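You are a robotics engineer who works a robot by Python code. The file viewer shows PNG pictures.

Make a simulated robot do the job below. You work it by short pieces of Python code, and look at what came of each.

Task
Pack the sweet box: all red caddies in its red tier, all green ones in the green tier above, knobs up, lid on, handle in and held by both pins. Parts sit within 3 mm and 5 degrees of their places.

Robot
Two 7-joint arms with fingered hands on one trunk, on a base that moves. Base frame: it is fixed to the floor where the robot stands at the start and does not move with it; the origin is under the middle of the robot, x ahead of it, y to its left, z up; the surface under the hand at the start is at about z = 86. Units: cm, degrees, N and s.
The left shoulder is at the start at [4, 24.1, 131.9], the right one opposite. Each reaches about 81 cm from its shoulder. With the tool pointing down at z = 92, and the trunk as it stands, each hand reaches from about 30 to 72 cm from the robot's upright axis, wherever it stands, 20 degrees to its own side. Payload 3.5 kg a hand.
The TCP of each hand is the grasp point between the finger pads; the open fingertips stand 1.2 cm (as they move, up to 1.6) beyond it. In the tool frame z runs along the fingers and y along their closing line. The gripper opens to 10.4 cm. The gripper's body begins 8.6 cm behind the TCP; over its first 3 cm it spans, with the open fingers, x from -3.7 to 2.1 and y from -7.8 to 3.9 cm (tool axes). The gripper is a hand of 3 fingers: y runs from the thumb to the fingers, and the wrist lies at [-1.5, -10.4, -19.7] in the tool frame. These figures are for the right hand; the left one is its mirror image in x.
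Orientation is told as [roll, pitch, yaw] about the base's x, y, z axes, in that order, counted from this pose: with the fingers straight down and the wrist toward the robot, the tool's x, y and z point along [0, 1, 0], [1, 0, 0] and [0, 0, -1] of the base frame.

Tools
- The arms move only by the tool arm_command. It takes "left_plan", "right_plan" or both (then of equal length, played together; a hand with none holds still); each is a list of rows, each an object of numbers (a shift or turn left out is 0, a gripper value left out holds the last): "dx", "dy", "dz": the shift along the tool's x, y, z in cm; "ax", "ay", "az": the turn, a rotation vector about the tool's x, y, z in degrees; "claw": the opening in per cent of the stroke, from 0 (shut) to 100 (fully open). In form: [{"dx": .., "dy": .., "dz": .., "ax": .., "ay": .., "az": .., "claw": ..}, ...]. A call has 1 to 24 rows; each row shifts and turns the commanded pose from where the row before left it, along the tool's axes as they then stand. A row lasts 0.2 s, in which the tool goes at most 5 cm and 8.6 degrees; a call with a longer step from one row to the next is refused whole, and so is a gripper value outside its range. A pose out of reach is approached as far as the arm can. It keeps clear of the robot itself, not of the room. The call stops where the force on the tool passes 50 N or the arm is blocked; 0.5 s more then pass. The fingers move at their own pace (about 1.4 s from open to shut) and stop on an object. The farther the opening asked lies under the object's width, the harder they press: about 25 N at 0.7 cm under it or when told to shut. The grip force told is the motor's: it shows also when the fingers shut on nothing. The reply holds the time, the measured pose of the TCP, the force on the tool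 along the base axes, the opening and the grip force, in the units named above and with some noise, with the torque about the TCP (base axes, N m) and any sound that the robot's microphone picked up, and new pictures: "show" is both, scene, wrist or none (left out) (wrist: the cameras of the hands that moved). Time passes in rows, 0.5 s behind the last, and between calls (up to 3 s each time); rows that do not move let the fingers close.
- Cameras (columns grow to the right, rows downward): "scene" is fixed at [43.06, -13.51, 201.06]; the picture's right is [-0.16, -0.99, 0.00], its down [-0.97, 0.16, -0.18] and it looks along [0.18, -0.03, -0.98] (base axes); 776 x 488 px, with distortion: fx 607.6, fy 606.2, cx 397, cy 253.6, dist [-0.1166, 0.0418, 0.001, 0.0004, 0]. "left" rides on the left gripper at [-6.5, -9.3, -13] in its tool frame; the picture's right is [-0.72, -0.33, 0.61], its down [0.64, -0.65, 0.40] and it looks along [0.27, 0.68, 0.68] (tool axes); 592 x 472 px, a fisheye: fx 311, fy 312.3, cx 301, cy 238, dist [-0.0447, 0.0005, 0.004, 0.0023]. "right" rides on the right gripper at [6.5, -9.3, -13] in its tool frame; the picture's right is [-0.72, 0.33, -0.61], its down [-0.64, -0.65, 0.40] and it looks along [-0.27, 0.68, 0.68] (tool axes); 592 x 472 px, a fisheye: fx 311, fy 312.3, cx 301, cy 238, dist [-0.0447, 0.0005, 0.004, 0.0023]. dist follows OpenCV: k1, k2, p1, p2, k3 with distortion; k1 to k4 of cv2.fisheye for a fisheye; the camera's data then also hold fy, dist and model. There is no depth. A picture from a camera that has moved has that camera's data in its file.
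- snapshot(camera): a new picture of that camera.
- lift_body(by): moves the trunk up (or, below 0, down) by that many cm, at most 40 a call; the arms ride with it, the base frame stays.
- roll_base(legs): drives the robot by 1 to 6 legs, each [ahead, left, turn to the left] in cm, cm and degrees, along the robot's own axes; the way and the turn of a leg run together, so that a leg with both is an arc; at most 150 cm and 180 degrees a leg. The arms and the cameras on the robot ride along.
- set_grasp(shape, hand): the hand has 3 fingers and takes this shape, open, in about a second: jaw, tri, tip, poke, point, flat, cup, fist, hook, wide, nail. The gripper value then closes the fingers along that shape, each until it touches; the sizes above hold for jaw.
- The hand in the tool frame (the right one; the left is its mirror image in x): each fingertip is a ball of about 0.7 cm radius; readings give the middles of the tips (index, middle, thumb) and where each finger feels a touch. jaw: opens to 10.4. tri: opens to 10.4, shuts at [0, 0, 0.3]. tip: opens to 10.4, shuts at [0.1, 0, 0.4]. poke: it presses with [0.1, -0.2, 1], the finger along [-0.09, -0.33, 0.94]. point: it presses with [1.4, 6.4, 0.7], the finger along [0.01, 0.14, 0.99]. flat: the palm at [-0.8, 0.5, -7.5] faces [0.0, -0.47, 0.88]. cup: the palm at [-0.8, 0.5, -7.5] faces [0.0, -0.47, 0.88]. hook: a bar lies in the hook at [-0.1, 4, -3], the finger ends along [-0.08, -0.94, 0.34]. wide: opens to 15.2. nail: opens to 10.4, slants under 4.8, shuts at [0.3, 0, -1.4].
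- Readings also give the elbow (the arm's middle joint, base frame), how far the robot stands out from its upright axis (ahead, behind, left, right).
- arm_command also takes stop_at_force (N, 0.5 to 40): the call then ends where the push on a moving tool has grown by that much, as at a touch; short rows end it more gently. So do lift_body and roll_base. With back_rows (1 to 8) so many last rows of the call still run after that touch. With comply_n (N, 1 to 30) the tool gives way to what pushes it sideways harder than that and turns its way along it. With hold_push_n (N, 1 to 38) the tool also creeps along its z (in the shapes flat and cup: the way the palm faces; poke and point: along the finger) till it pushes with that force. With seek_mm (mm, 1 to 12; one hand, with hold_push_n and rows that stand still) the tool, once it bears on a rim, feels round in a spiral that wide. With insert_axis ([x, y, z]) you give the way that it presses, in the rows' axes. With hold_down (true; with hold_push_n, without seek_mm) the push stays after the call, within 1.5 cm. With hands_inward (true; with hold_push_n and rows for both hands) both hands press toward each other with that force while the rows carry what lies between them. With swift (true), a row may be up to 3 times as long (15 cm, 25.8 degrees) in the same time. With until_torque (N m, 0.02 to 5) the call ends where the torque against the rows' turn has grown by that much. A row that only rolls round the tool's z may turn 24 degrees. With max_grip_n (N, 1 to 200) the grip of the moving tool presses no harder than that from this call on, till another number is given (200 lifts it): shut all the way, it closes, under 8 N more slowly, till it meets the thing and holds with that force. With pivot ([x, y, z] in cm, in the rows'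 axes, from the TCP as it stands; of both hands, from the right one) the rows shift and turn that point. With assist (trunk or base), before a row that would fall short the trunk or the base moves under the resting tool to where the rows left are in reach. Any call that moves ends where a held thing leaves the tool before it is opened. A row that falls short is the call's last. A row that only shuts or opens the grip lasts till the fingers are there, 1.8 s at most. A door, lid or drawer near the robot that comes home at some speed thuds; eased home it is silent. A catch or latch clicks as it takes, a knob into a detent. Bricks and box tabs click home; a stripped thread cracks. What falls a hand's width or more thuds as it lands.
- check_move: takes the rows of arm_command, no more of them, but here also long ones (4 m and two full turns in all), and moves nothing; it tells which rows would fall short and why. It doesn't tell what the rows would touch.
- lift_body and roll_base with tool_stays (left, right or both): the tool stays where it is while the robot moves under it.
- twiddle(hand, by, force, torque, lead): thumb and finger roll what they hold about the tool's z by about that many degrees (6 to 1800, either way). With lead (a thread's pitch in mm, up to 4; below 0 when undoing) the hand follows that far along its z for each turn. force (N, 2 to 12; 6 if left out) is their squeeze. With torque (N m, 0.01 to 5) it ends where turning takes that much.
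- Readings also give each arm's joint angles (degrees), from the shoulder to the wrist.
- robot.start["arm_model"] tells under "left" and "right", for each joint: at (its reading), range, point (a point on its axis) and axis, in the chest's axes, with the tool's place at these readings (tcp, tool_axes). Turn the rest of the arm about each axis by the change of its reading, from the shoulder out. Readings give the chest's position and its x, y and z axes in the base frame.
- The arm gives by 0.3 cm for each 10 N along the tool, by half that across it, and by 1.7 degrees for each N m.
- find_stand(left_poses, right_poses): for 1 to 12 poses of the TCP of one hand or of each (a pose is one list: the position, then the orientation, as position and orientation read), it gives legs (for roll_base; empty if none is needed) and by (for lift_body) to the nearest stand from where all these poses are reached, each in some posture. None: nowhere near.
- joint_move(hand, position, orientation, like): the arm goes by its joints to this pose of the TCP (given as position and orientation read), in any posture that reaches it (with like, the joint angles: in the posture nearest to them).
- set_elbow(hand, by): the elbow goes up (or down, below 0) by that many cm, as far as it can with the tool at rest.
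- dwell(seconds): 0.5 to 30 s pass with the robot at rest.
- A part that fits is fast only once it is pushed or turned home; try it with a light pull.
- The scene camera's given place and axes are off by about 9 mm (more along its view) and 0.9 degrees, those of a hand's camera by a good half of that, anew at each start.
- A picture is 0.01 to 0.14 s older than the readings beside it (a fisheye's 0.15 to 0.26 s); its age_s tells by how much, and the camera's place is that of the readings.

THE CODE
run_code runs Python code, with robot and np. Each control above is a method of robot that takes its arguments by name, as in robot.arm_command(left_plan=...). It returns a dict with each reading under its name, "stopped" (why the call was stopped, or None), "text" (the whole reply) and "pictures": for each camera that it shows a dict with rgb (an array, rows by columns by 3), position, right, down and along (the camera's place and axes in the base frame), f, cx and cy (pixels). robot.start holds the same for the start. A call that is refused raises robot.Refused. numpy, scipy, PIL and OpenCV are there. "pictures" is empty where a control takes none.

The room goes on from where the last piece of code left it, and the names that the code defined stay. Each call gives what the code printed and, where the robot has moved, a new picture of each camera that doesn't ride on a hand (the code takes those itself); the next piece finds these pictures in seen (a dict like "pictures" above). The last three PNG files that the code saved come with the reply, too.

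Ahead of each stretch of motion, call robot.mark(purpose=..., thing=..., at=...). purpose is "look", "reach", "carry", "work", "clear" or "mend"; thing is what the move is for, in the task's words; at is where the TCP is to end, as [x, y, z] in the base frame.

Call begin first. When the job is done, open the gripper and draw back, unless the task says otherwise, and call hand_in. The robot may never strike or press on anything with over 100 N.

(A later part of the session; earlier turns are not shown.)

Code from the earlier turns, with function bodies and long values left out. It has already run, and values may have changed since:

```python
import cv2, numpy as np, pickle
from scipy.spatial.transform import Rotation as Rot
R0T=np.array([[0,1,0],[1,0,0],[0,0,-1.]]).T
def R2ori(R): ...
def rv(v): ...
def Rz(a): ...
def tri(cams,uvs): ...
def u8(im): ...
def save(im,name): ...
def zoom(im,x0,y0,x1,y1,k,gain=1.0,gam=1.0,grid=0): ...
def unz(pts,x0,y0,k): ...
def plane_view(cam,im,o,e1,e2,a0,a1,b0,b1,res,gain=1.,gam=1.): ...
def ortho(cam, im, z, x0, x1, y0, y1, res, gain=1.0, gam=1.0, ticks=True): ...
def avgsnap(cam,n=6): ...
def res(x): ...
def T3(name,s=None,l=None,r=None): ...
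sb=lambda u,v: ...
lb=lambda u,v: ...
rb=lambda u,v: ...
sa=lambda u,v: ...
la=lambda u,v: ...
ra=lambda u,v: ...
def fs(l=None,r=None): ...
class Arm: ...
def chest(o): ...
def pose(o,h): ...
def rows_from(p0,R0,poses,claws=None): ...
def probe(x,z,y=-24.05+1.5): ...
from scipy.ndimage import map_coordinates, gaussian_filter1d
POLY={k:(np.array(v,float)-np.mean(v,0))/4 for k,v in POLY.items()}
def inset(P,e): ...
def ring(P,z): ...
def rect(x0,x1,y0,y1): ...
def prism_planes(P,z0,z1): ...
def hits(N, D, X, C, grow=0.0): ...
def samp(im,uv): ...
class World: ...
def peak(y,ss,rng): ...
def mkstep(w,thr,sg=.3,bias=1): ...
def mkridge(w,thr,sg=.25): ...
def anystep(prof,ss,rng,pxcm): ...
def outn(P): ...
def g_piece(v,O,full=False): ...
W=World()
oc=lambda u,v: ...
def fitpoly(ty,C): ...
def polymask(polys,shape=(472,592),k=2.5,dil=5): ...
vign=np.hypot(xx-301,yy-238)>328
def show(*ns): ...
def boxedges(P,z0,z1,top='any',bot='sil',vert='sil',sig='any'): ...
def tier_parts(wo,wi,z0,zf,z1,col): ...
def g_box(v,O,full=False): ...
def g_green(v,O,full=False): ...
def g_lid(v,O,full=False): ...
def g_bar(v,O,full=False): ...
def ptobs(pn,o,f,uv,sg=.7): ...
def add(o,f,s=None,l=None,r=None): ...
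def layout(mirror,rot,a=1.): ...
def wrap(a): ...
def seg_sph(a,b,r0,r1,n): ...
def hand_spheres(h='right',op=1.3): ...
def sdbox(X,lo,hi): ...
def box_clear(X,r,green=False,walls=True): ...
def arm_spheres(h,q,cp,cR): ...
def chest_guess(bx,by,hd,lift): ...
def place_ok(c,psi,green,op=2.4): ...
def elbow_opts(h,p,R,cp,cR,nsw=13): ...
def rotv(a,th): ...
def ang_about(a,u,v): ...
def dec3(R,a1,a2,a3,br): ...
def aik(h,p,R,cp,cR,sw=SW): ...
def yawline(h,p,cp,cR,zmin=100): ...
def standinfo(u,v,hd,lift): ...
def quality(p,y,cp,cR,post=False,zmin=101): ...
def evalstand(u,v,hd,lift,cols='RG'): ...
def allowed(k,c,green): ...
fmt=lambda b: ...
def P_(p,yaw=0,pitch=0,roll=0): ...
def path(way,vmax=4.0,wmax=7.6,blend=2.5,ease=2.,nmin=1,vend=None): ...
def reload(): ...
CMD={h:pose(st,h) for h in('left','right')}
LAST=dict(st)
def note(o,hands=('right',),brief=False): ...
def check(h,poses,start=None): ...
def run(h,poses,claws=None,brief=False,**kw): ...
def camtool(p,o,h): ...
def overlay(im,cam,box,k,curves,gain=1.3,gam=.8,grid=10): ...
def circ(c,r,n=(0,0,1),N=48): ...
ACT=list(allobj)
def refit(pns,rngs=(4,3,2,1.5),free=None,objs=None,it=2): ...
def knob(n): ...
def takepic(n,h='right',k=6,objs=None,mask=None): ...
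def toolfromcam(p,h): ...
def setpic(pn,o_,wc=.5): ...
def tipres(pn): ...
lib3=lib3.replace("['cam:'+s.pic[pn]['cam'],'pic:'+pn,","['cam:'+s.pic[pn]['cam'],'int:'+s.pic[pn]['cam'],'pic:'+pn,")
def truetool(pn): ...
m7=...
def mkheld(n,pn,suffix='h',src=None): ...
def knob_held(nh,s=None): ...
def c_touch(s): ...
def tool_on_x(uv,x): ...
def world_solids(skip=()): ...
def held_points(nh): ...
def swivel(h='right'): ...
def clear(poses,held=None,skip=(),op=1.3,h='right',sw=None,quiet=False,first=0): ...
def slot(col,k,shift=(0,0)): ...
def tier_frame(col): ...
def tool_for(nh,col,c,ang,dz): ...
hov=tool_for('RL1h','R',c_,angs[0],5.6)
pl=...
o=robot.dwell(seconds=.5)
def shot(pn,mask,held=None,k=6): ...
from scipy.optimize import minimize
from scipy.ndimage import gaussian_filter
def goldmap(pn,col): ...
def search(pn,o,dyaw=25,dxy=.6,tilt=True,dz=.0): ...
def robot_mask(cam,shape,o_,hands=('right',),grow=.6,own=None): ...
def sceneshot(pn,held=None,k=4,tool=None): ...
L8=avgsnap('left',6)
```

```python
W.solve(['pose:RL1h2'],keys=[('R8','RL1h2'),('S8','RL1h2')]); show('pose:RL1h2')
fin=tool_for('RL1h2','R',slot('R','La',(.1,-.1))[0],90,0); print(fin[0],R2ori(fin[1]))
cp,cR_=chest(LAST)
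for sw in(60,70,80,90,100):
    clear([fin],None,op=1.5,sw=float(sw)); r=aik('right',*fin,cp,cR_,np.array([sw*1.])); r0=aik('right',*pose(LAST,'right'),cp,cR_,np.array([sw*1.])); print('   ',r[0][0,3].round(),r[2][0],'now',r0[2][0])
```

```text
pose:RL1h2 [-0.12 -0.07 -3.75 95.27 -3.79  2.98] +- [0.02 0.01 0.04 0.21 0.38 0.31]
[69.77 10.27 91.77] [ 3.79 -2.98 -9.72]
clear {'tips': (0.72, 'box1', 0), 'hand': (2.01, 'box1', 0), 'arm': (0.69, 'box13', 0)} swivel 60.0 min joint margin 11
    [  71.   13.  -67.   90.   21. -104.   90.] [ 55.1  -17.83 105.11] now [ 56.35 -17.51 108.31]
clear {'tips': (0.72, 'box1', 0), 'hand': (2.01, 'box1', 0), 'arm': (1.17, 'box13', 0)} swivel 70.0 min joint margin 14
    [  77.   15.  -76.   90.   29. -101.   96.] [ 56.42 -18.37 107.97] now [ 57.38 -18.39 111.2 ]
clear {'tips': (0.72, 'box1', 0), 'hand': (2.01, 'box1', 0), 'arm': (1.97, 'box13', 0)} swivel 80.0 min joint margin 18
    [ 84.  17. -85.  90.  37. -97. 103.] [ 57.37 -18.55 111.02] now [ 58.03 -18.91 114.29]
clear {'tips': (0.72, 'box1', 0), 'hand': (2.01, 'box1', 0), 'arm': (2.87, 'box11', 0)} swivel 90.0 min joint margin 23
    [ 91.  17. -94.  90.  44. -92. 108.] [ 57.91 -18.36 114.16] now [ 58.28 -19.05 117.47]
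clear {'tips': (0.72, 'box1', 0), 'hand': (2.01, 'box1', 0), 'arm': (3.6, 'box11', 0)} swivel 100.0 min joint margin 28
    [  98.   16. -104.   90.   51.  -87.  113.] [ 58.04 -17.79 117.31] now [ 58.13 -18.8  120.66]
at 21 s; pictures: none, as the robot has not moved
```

```python
o=robot.set_elbow(hand='right',by=9); note(o)
def goal_cmd(pn,g):
    """command pose that brings the true tool (as seen in picture pn) to g"""
    tp,tR=truetool(pn); cp_,cR2=W.pic[pn]['cmd']; D=cR2@tR.T; return g[0]+(cp_-tp),D@g[1]
W.pic['R8']['cmd']=CMD['right']
g=goal_cmd('R8',tool_for('RL1h2','R',slot('R','La',(-.25,-.03))[0],90,5.25))
pl=path([CMD['right'],g],wmax=6,ease=1.5); print(len(pl))
o=run('right',pl)
def shot(pn,mask,held=None,k=6):
    takepic(pn,k=k,objs=ACT+([held] if held else []),mask=mask); setpic(pn,dict(LAST),1); W.pic[pn]['cmd']=CMD['right']
def reheld(old,new):
    W.obj[new]=dict(W.obj[old]); W.par('pose:'+new,W.v['pose:'+old],[.5,.5,.2,5,3,3]); return new
def in_tier(o,pn,col):
    t,R=W.opose(o,None)
    if W.obj[o].get('hand'):
        tp,tR=truetool(pn); B=tR@R0T.T; t,R=tp+B@t,B@R
    t0,R0_=tier_frame(col); t=R0_.T@(t-t0); R=R0_.T@R; yaw=np.degrees(np.arctan2(R[1,0],R[0,0])); return t,yaw,np.degrees(Rot.from_matrix(R@Rz(-yaw)).as_rotvec())[:2]
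m8=polymask([[(680,710),(715,640),(790,565),(835,540),(1000,432),(1060,435),(1200,490),(1350,555),(1480,575),(1480,1180),(1290,1180),(1250,990),(1150,910),(1090,790),(900,885),(770,872),(700,835),(684,800),(688,760)]])|vign
shot('R10',m8,reheld('RL1h2','RL1h3')); refit(['R10'],(5,3,2,1.5),free=['pic:R10','pose:RL1h3'])
sceneshot('S10','RL1h3',tool=truetool('R10')); refit(['S10'],(2,1.3),free=['pose:RL1h3'],objs=['RL1h3'])
show('pic:R10','pose:RL1h3'); print(in_tier('RL1h3','R10','R'),truetool('R10')[0]-CMD['right'][0])
save(W.draw('R10',(0,120,420,472),3.4),'a.png')
```

```text
right t 22.4 pos [69.83 10.48 97.27] ori [-0.3, 0.0, 0.8] err [-0.04  0.07 -0.19] [-0.29 -0.26 -0.05] F [-0.7, 0.2, -0.8] T [0.02, -0.01, 0.01] open 0.3 grip 15.0
   q [95.5, 18.1, -87.8, 89.8, 50.2, -92.8, 91.3] elbow [58.28, -19.07, 116.81] tips [[1.1, 0.54, 0.47], [-1.05, 0.22, 0.3], [-0.12, -1.11, 0.12]]
    right_touch : [[0.85, 0.32, 0.39], [-0.58, 0.15, 0.15], [0.08, -0.67, 0.23]]
4
right t 23.5 pos [69.54 10.28 97.17] ori [4.1, -2.7, -9.6] err [ 0.   -0.03 -0.09] [ 0.17 -0.03  0.17] F [0.2, -0.1, -0.9] T [-0.02, -0.01, -0.03] open 0.3 grip 15.6
   q [93.8, 17.1, -87.2, 91.8, 46.2, -98.4, 104.1] elbow [57.96, -18.56, 115.7] tips [[1.07, 0.46, 0.4], [-1.05, 0.22, 0.3], [-0.12, -1.11, 0.12]]
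    right_touch : [[0.83, 0.3, 0.5], [-0.48, 0.08, 0.1], [0.12, -0.72, 0.26]]
    right joints allow a turn about the tool's z of : [80.0, -160.0]
pic:R10 [-0.04  0.08  0.05  0.32 -0.3  -1.16] +- [0.01 0.01 0.01 0.02 0.02 0.03]
pose:RL1h3 [-0.18 -0.08 -3.61 94.51 -5.23  3.71] +- [0.02 0.01 0.04 0.21 0.4  0.3 ]
(array([ 5.68, -0.07,  5.51]), np.float64(90.2650447295756), array([-1.54,  1.37])) [-0.09  0.04 -0.11]
at 24 s; pictures: scene, a.png
```

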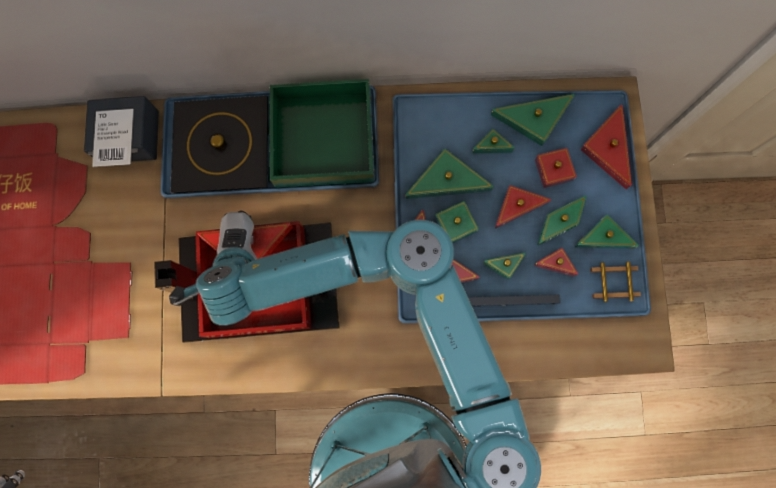

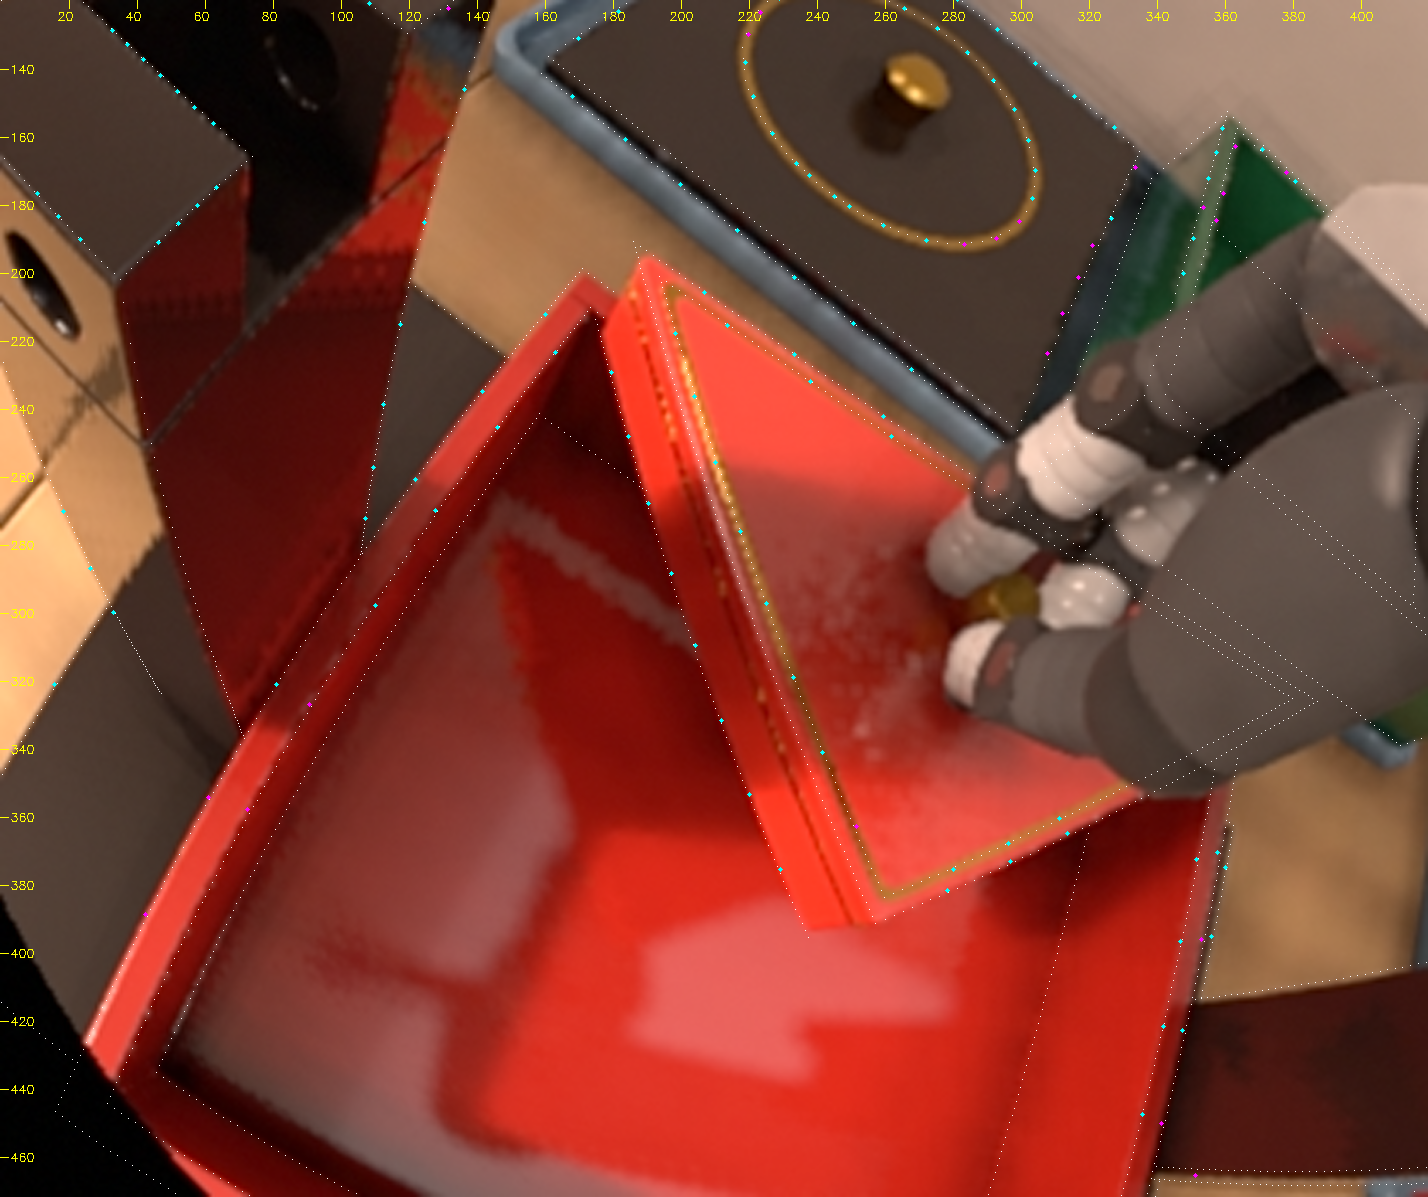

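```python
lib3=lib3.replace("W=rng+3; ss=np.arange(-W,W+.01,.1)","pxl=c.fx/np.linalg.norm(X[4]-c.t); rg=rng*max(1,pxl/20); W=rg+3; ss=np.arange(-W,W+.01,.1)").replace("r=SIG[sig](prof,ss,rng,pxcm)","r=SIG[sig](prof,ss,rg,pxcm)").replace("off,sg,b=r\n","off,sg,b=r; sg=np.hypot(sg,.017*pxl)\n")
lib3=lib3.replace("w=1/(1+(r/1.5)**2) if rob","w=1/(1+(r/getattr(s,'rob',1.5))**2) if rob")
open('lib3.py','w').write(lib3); reload()
def refit(pns,rngs=(4,3,2,1.5),free=None,objs=None,it=2):
    for rng in rngs:
        W.rob=max(1.5,rng*1.5 if rng>2 else 0)
        for pn in pns: W.measure(pn,objs,rng=rng)
        m=W.solve(free,it=it,keys=None if free is None else [k for k in W.obs if any(d in free for d in W.deps(*k))])
    W.rob=1.5
    return m
W.v['pic:R10'][:]=0
print(refit(['R10'],(6,4,3,2,1.5),free=['pic:R10','pose:RL1h3'])); show('pic:R10','pose:RL1h3')
W.pic['S10']['tool']=truetool('R10')
save(W.draw('R10',None,2.5),'a.png'); save(W.draw('S10',(140,190,350,350),6),'b.png')
```

```text
0.5274694626372406
pic:R10 [-0.06  0.06  0.08  0.39 -0.31 -1.36] +- [0.01 0.01 0.01 0.02 0.02 0.02]
pose:RL1h3 [-0.16 -0.08 -3.67 94.6  -4.7   3.62] +- [0.02 0.01 0.05 0.22 0.46 0.35]
at 24 s; pictures: a.png, b.png
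```

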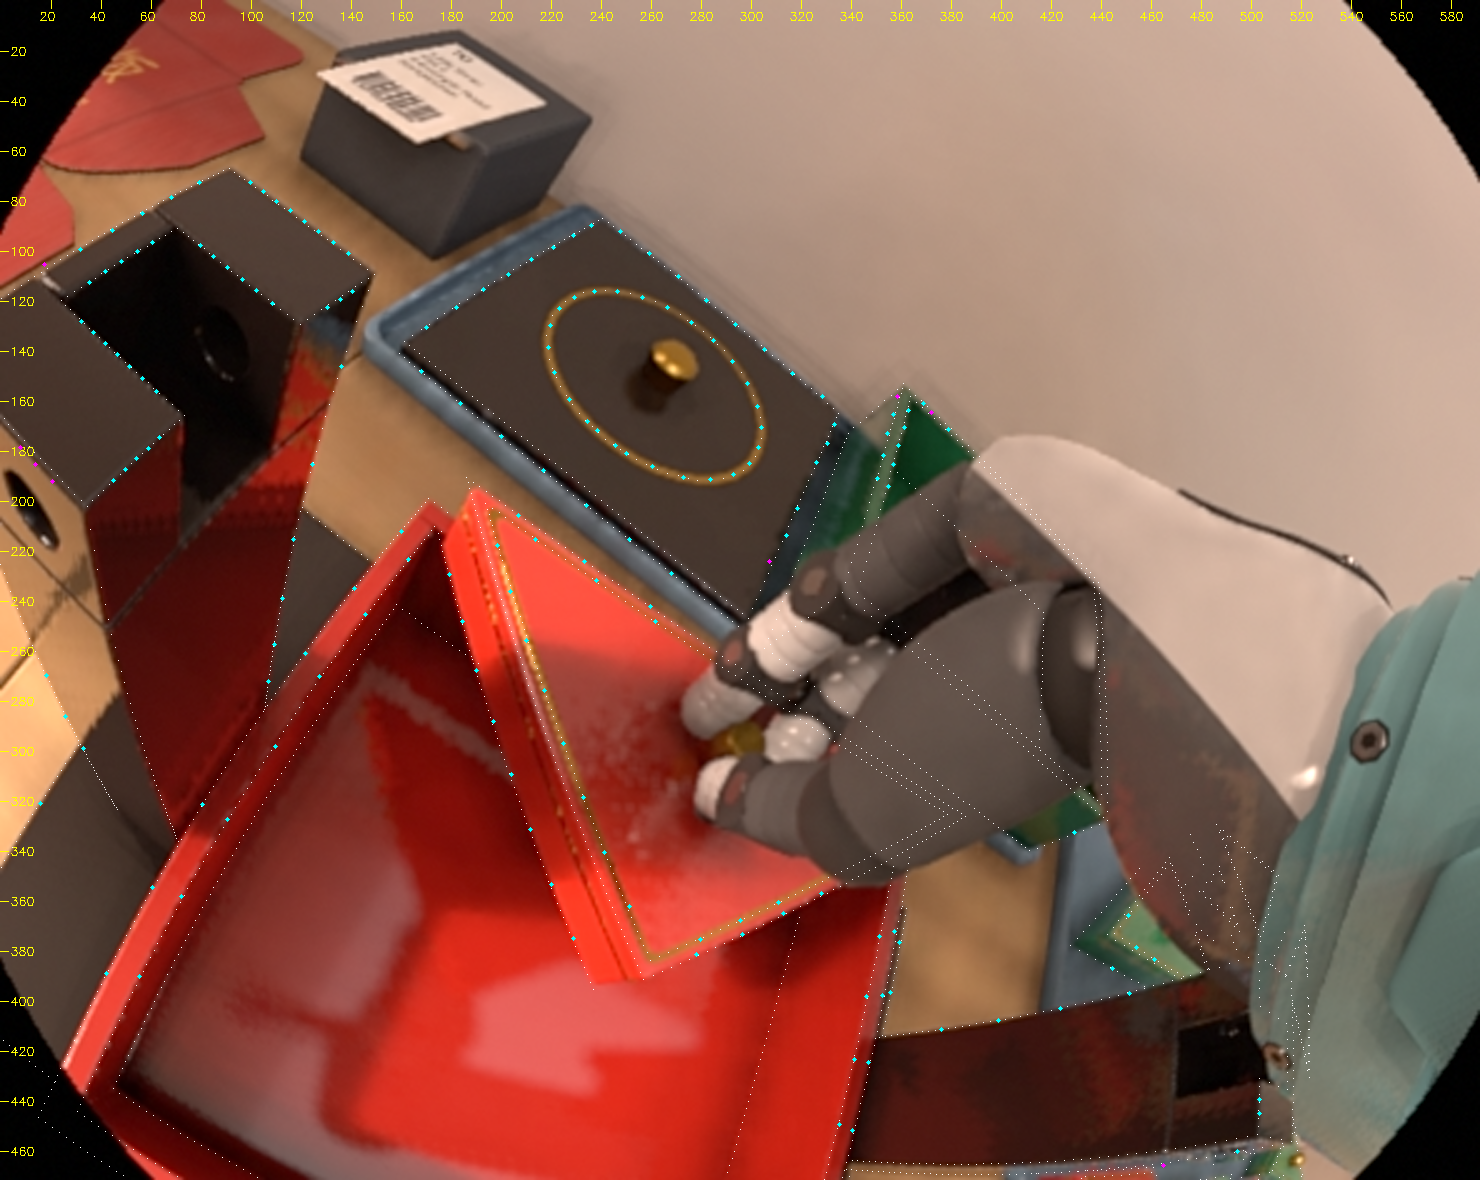

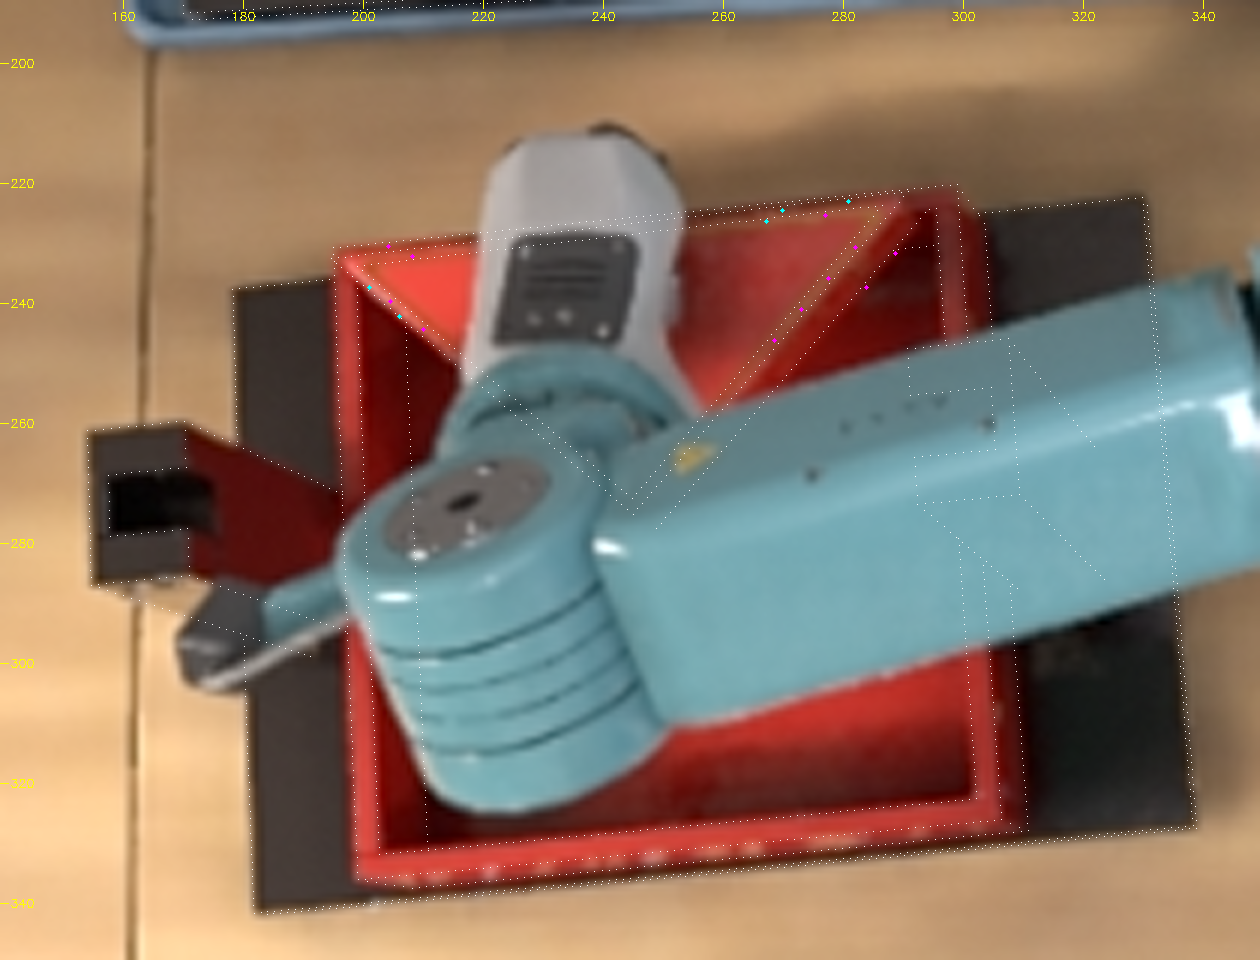

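```python
shot('R10',m8,'RL1h3')
print(refit(['R10'],(6,4,3,2,1.5),free=['pic:R10','pose:RL1h3'],objs=None)); show('pic:R10','pose:RL1h3'); print(W.pic['R10']['p']['age_s'])
```

```text
0.6443190370436477
pic:R10 [-0.06  0.06  0.08  0.39 -0.32 -1.35] +- [0.01 0.01 0.01 0.02 0.02 0.02]
pose:RL1h3 [-0.22 -0.08 -3.6  94.09 -5.37  4.31] +- [0.03 0.01 0.06 0.24 0.51 0.36]
0.242
at 24 s; pictures: none, as the robot has not moved
```

```python
o=robot.dwell(seconds=.5); note(o,brief=True)
def droppic(pn):
    for k in [k for k in W.obs if k[0]==pn]: del W.obs[k]
    W.pic[pn]['objs']=[]
droppic('S10'); droppic('R10'); W.v['pose:RL1h3']=W.v['pose:RL1h2'].copy()
shot('R11',m8,'RL1h3')
print(refit(['R11'],(5,3,2,1.5),free=['pic:R11','pose:RL1h3'])); show('pic:R11','pose:RL1h3'); print(in_tier('RL1h3','R11','R'))
sceneshot('S11','RL1h3',tool=truetool('R11')); refit(['S11'],(2,1.3),free=['pose:RL1h3'],objs=['RL1h3']); print(W.resid('S11','RL1h3').round(1))
show('pose:RL1h3'); print(in_tier('RL1h3','R11','R'),truetool('R11')[0]-CMD['right'][0])
save(W.draw('R11',(150,160,400,420),4),'a.png'); save(W.draw('S11',(180,200,320,290),8),'b.png')
```

```text
right t 24.0 pos [69.54 10.3  97.13] ori [4.0, -2.7, -9.7] err [ 0.   -0.01 -0.13] [ 0.07 -0.01  0.07] F [0.0, 0.5, -1.3] T [0.01, 0.0, 0.0] open 0.3 grip 15.4
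    left_mean force : [-0.02, -0.21, -0.12]
    right_mean force : [0.15, -0.08, -0.99]
    right_touch : [[0.86, 0.4, 0.28], [-0.49, 0.03, 0.09], [0.06, -0.68, 0.24]]
0.40199484304487587
pic:R11 [-0.01 -0.01  0.07  0.08  0.02  0.02] +- [0.01 0.01 0.01 0.02 0.02 0.02]
pose:RL1h3 [-0.11 -0.08 -3.69 95.04 -4.46  2.96] +- [0.04 0.02 0.07 0.42 0.67 0.57]
(array([ 5.8 , -0.08,  5.39]), np.float64(89.73924152978444), array([-0.49,  0.33]))
[-1.3  0.  -1.6 -1.7 -1.6 -0.6 -0.5  0.  -0.1 -0.1  0.6  0.7  0.8]
pose:RL1h3 [-0.11 -0.08 -3.71 95.09 -4.2   2.91] +- [0.03 0.01 0.05 0.22 0.45 0.35]
(array([ 5.8 , -0.08,  5.37]), np.float64(89.79232421551599), array([-0.24,  0.25])) [-0.07  0.01 -0.15]
at 24 s; pictures: scene, a.png, b.png
```

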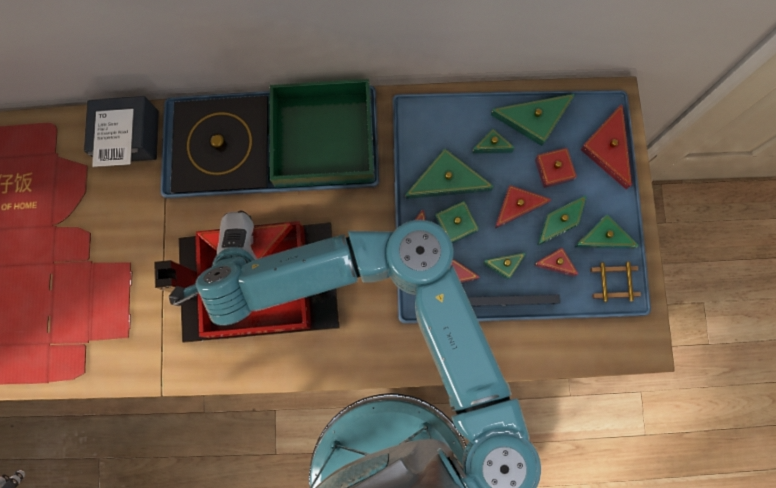

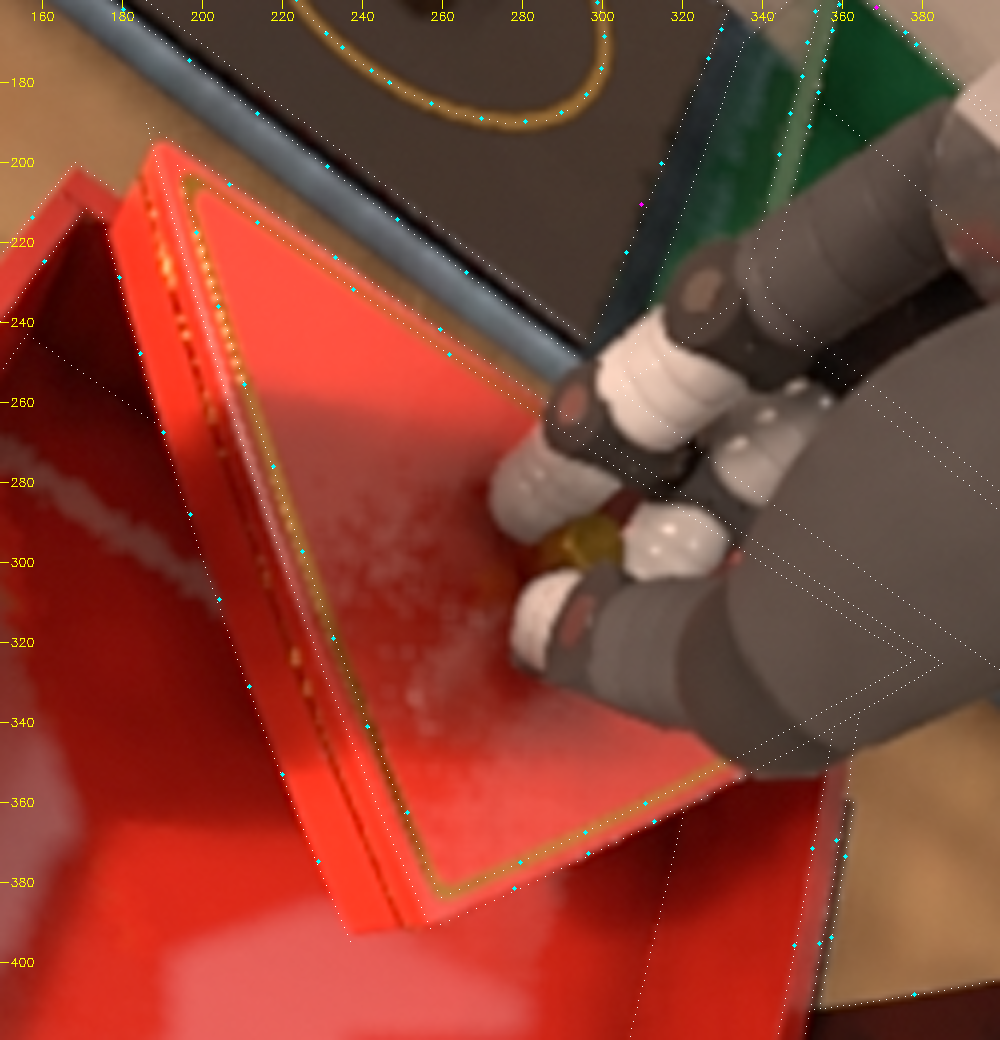

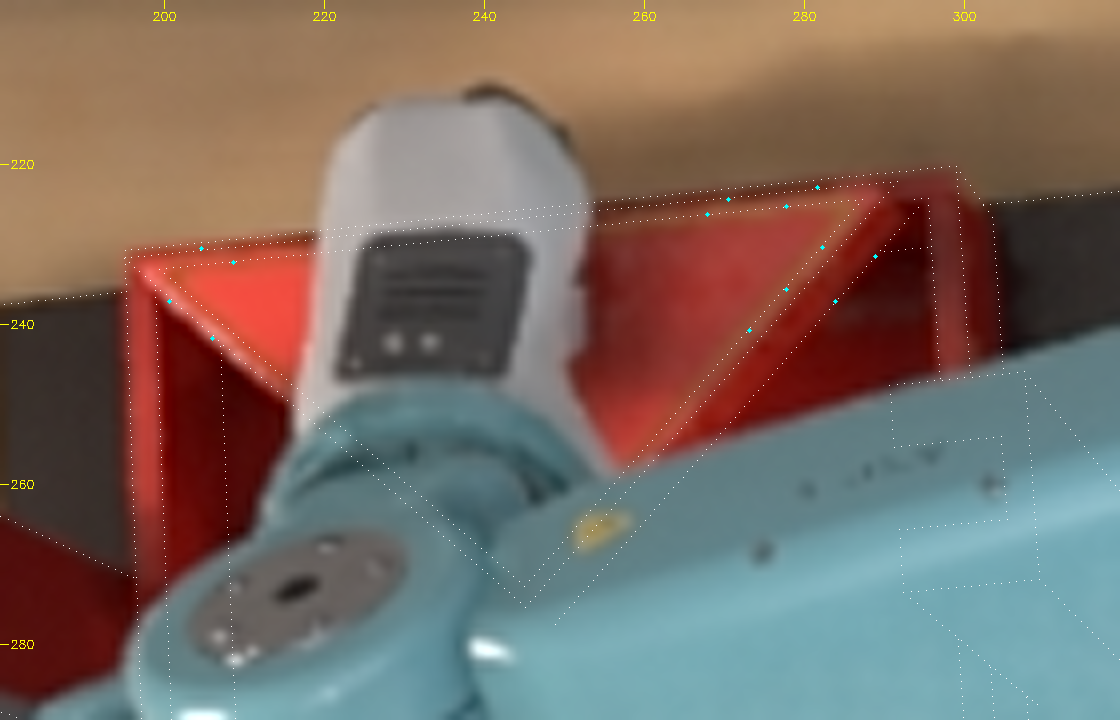

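```python
G=lambda u,v,dz:goal_cmd('R11',tool_for('RL1h3','R',(u,v),90,dz))
pl=[G(5.8,-.03,z) for z in(5.05,4.6,4.1,3.6,3.1,2.6,2.1,1.6)]+[G(5.9,-.06,1.15),G(6.02,-.1,.8),G(6.08,-.1,.55)]+[G(6.08,-.1,z) for z in np.arange(.4,-.75,-.11)]
print(len(pl)); clear(pl[-1:],None,op=1.3)
o=run('right',pl,stop_at_force=3)
o=robot.dwell(seconds=.5); note(o,brief=True)
shot('R12',m8,reheld('RL1h3','RL1h4'))
print(refit(['R12'],(5,3,2,1.5),free=['pic:R12','pose:RL1h4'])); show('pic:R12','pose:RL1h4'); print(in_tier('RL1h4','R12','R'))
save(W.draw('R12',None,2.5),'a.png')
```

```text
22
clear {'tips': (0.56, 'box1', 0), 'hand': (1.46, 'box1', 0), 'arm': (2.1, 'box13', 0)} swivel 86.0 min joint margin 22
right t 28.1 pos [69.71 10.25 91.78] ori [4.6, -3.2, -9.7] err [-0.09 -0.    0.59] [ 0.35 -0.33 -0.11] F [-1.5, -1.6, 1.0] T [0.01, -0.02, 0.04] open 0.04 grip 15.5
   q [88.6, 17.0, -90.8, 90.2, 40.9, -93.5, 106.7] elbow [57.81, -18.59, 113.0] tips [[0.78, 0.61, 0.45], [-1.05, 0.22, 0.3], [-0.19, -1.08, 0.24]]
    right_touch : [[0.57, 0.61, 0.21], [-0.53, 0.13, 0.46], [0.02, -0.64, 0.21]]
    right joints allow a turn about the tool's z of : [80.0, -160.0]
    stopped in row 18 (right hand) : the force on the tool changed by as much as was asked; the commanded pose now lies on the row's line, as far along as the tool got
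   STOPPED: stopped in row 18 (right hand): the force on the tool changed by as much as was asked; the commanded pose now lies on the row's line, as far along as the tool got
right t 28.6 pos [69.71 10.25 91.78] ori [4.6, -3.2, -9.7] err [0. 0. 0.] [0. 0. 0.] F [-0.9, 0.1, 0.2] T [-0.01, -0.02, 0.05] open 0.04 grip 14.8
    left_mean force : [-0.26, -0.02, -0.09]
    right_mean force : [-0.39, -0.15, 0.88]
    right_touch : [[0.52, 0.45, 0.34], [-0.63, 0.07, 0.44], [-0.06, -0.58, 0.21]]
0.5523694536983395
pic:R12 [ 0.03 -0.11  0.02  0.1   0.02  0.03] +- [0.02 0.01 0.01 0.03 0.04 0.04]
pose:RL1h4 [-0.18 -0.1  -3.55 94.28 -5.01  3.73] +- [0.05 0.03 0.07 0.34 0.6  0.61]
(array([ 6.  , -0.09,  0.21]), np.float64(89.2134496397033), array([-0.52,  0.6 ]))
at 29 s; pictures: scene, a.png
```

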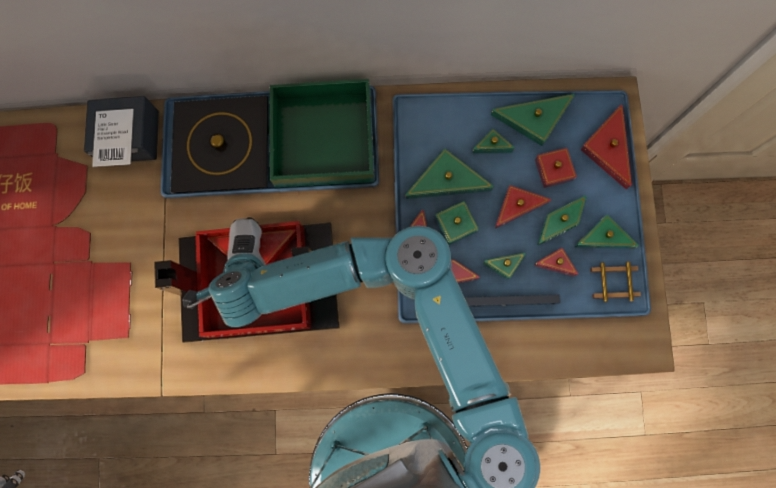

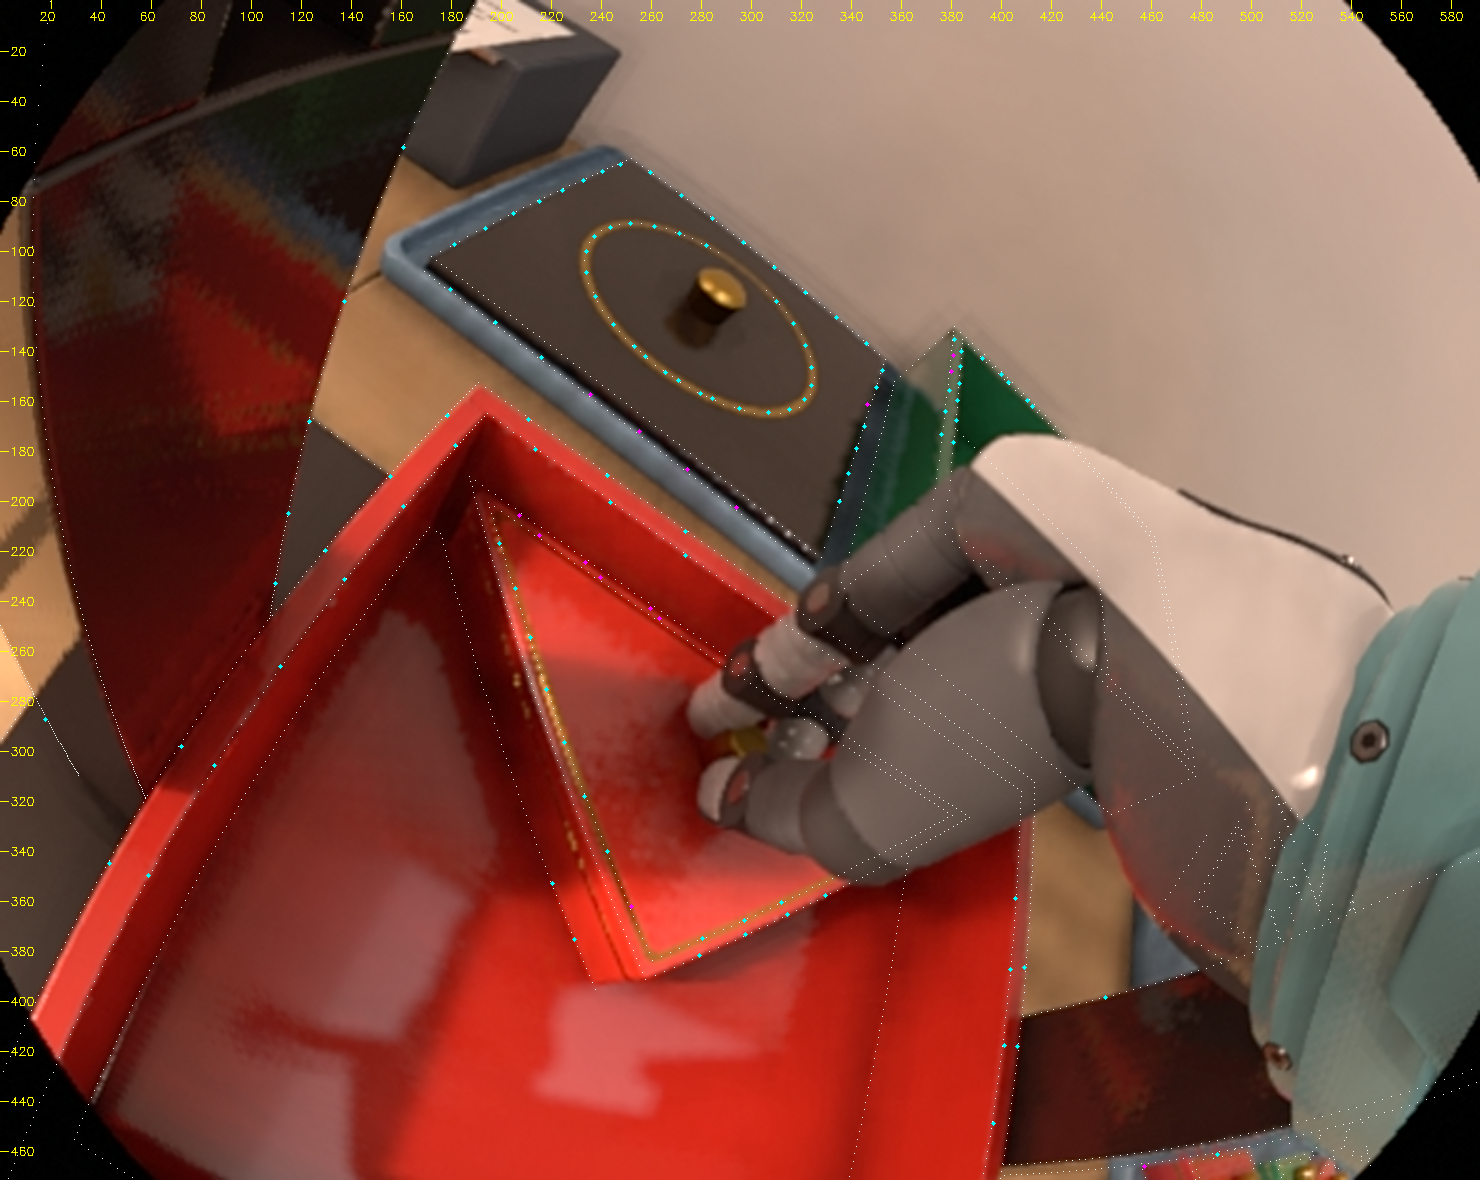

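```python
def mkplaced(n,src,pn,col,name=None):
    t,yaw,tl=in_tier(src,pn,col); t0,R0_=tier_frame(col); w=t0+R0_@[t[0],t[1],0]; name=name or n+'p'
    zref=[('ztable',0),('box',2)] if col=='R' else [('ztable',0),('box',1),('gz',0)]
    W.obj[name]=dict(W.obj[n],hand=False,zref=zref); W.par('pose:'+name,[w[0],w[1],0,yaw+np.degrees(np.arctan2(R0_[1,0],R0_[0,0])),0,0],[1,1,1e-3,10,1e-3,1e-3]); return name
mkplaced('RL1','RL1h4','R12','R'); W.pic['R12']['objs']=ACT+['RL1p']; del W.obs[('R12','RL1h4')]
W.v['box'][2]=1.72
print(search('R12','RL1p',dyaw=2.5,dxy=0,tilt=False))
refit(['R12'],(1.5,1.),free=['pic:R12','pose:RL1p','box']); show('box'); print(in_tier('RL1p','R12','R'))
save(W.draw('R12',(165,145,325,305),8,1.2,.8),'a.png'); save(zoom(W.pic['R12']['im'],165,145,325,305,8,1.2,.8),'b.png')
```

```text
(np.float64(2.2), array([ 0.04, -0.02,  0.  ,  0.04,  0.  ,  0.  ]))
box [ 1.15  6.35  1.89 10.09 14.89] +- [0.01 0.01 0.04 0.01 0.01]
(array([ 5.99, -0.02,  0.  ]), np.float64(89.36334242151099), array([0., 0.]))
at 29 s; pictures: a.png, b.png
```

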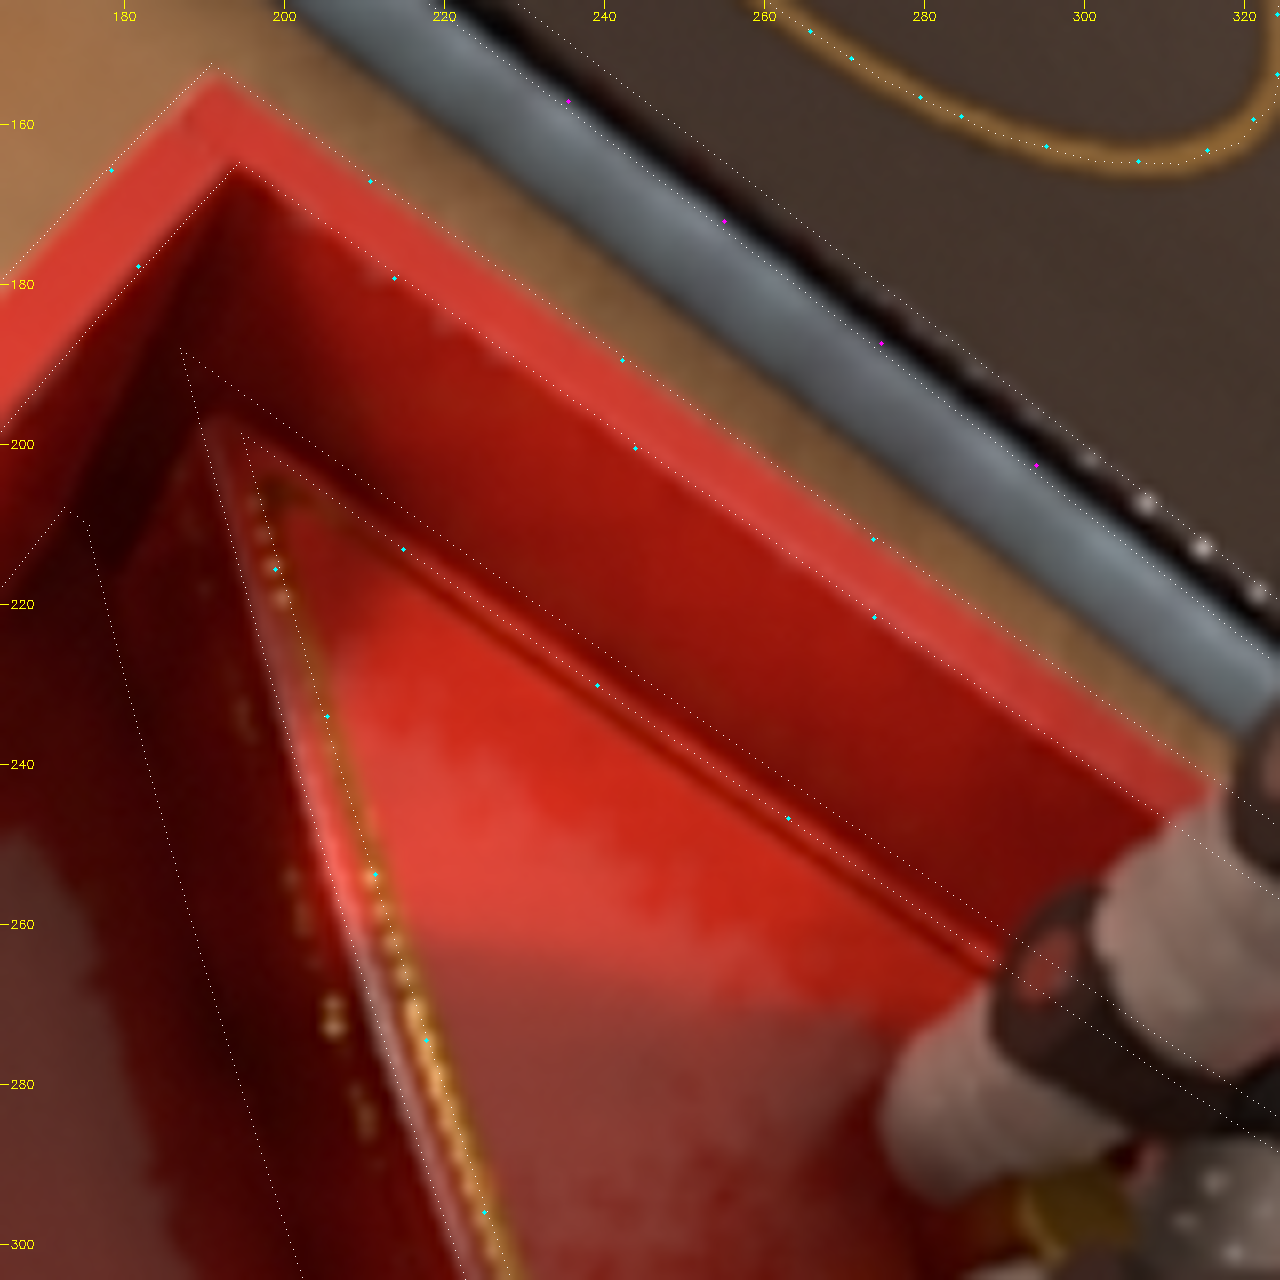

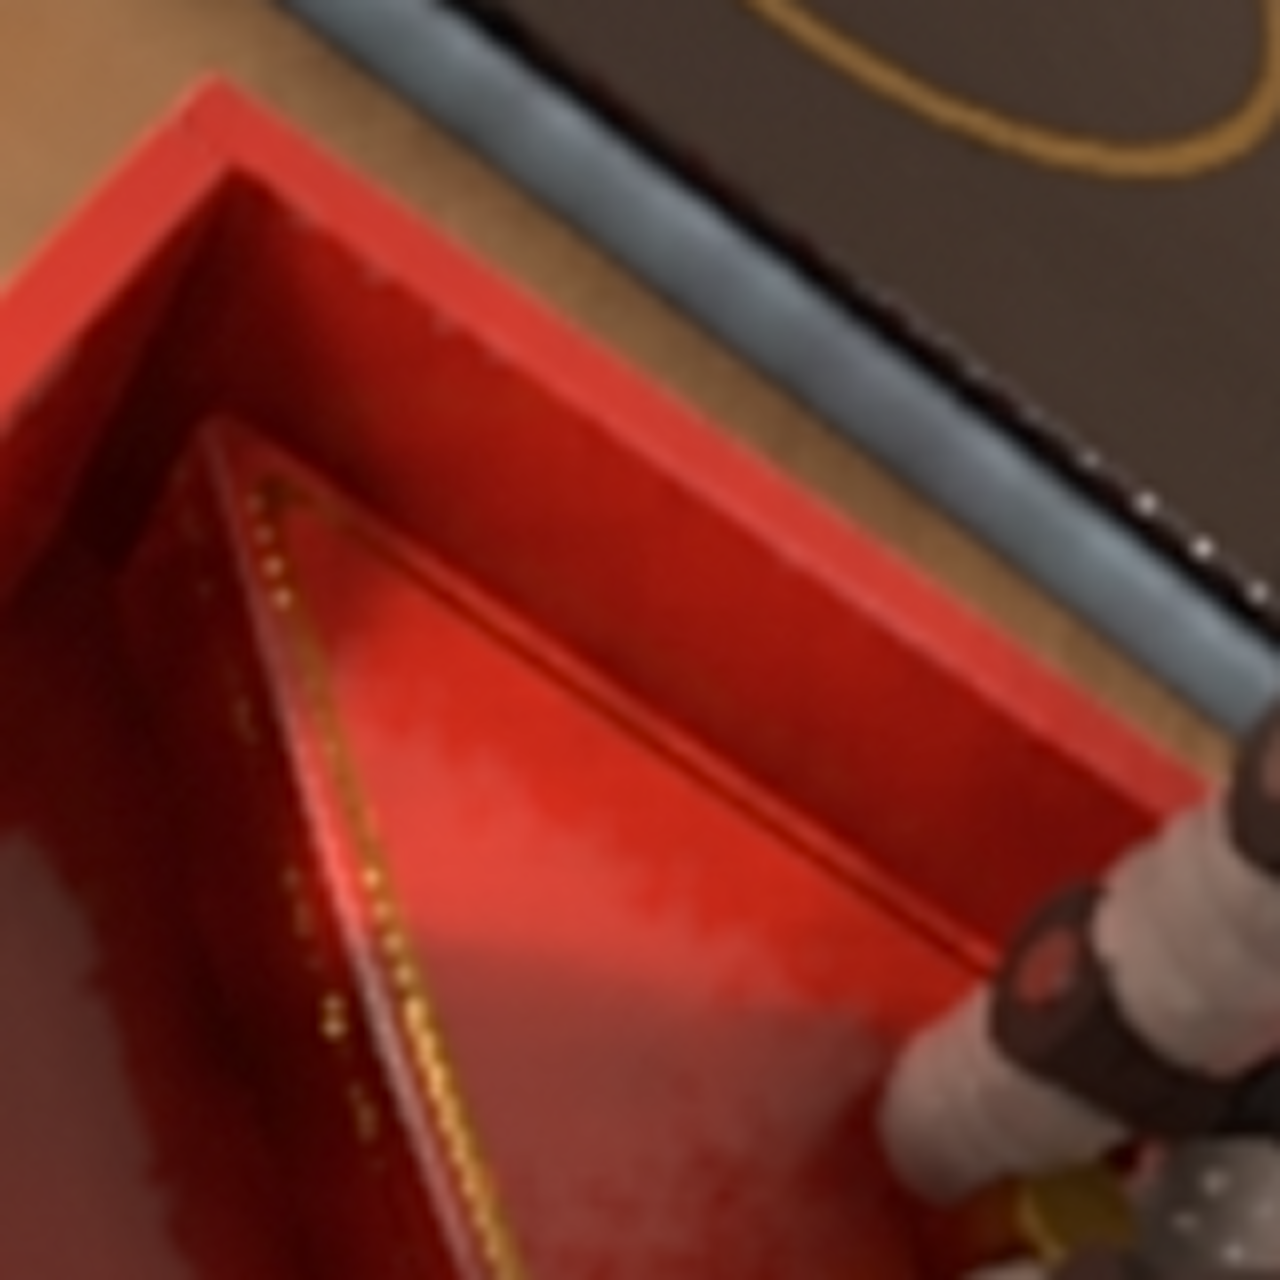

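```python
lib3=lib3.replace("'Rg':mkridge([0,1,-.6],1.2)","'Rg':mkridge([-.3,1,-.85],1.2)")
open('lib3.py','w').write(lib3); reload()
def goldmap(pn,col):
    im=W.pic[pn]['im']; g=im@np.array([-.3,1,-.85] if col=='R' else [1,-.3,-.7],np.float32)
    r=np.maximum(gaussian_filter(g,.9)-gaussian_filter(g,2.6),0); r=np.minimum(r,6)
    m=W.pic[pn]['mask']
    if m is not None: r=r*~m
    return r
W.v['box'][2]=1.7
print(search('R12','RL1p',dyaw=2.5,dxy=0,tilt=False))
refit(['R12'],(3,2,1.5,1.),free=['pic:R12','pose:RL1p','box']); show('box','pic:R12'); print(in_tier('RL1p','R12','R'),W.resid('R12','RL1p').round(1))
save(W.draw('R12',(165,145,385,405),5,1.2,.8),'a.png')
for pn,o_ in(('R11','RL1h3'),):
    refit([pn],(2,1.3),free=['pose:'+o_],objs=[o_]); show('pose:'+o_); print(in_tier(o_,pn,'R'))
W.obj['tmp']=dict(W.obj['RL1h3']); W.par('pose:tmp',W.v['pose:RL1h3'],1); print('unchanged grip would give',in_tier('tmp','R12','R'))
```

```text
(np.float64(2.38), array([ 0.05, -0.1 ,  0.  , -0.16,  0.  ,  0.  ]))
box [ 1.15  6.35  1.56 10.09 14.89] +- [0.01 0.01 0.04 0.01 0.01]
pic:R12 [ 0.03 -0.1   0.01  0.11  0.02  0.04] +- [0.02 0.02 0.01 0.03 0.04 0.04]
(array([ 6.1 , -0.18,  0.  ]), np.float64(89.16727462794029), array([0., 0.])) [-0.2 -0.1 -0.1 -0.1  0.  -0.  -0.1  0.1  0.  -0.1 -0.3 -0.1  0.1  0.1  0.  -0.1 -0.1 -0.3]
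pose:RL1h3 [-0.1  -0.08 -3.74 95.15 -3.84  2.82] +- [0.02 0.01 0.05 0.22 0.44 0.34]
(array([ 5.82, -0.08,  5.38]), np.float64(89.85349425737223), array([0.11, 0.14]))
unchanged grip would give (array([ 6.09, -0.06,  0.06]), np.float64(90.07065919503525), array([ 0.58, -0.41]))
at 29 s; pictures: a.png
```

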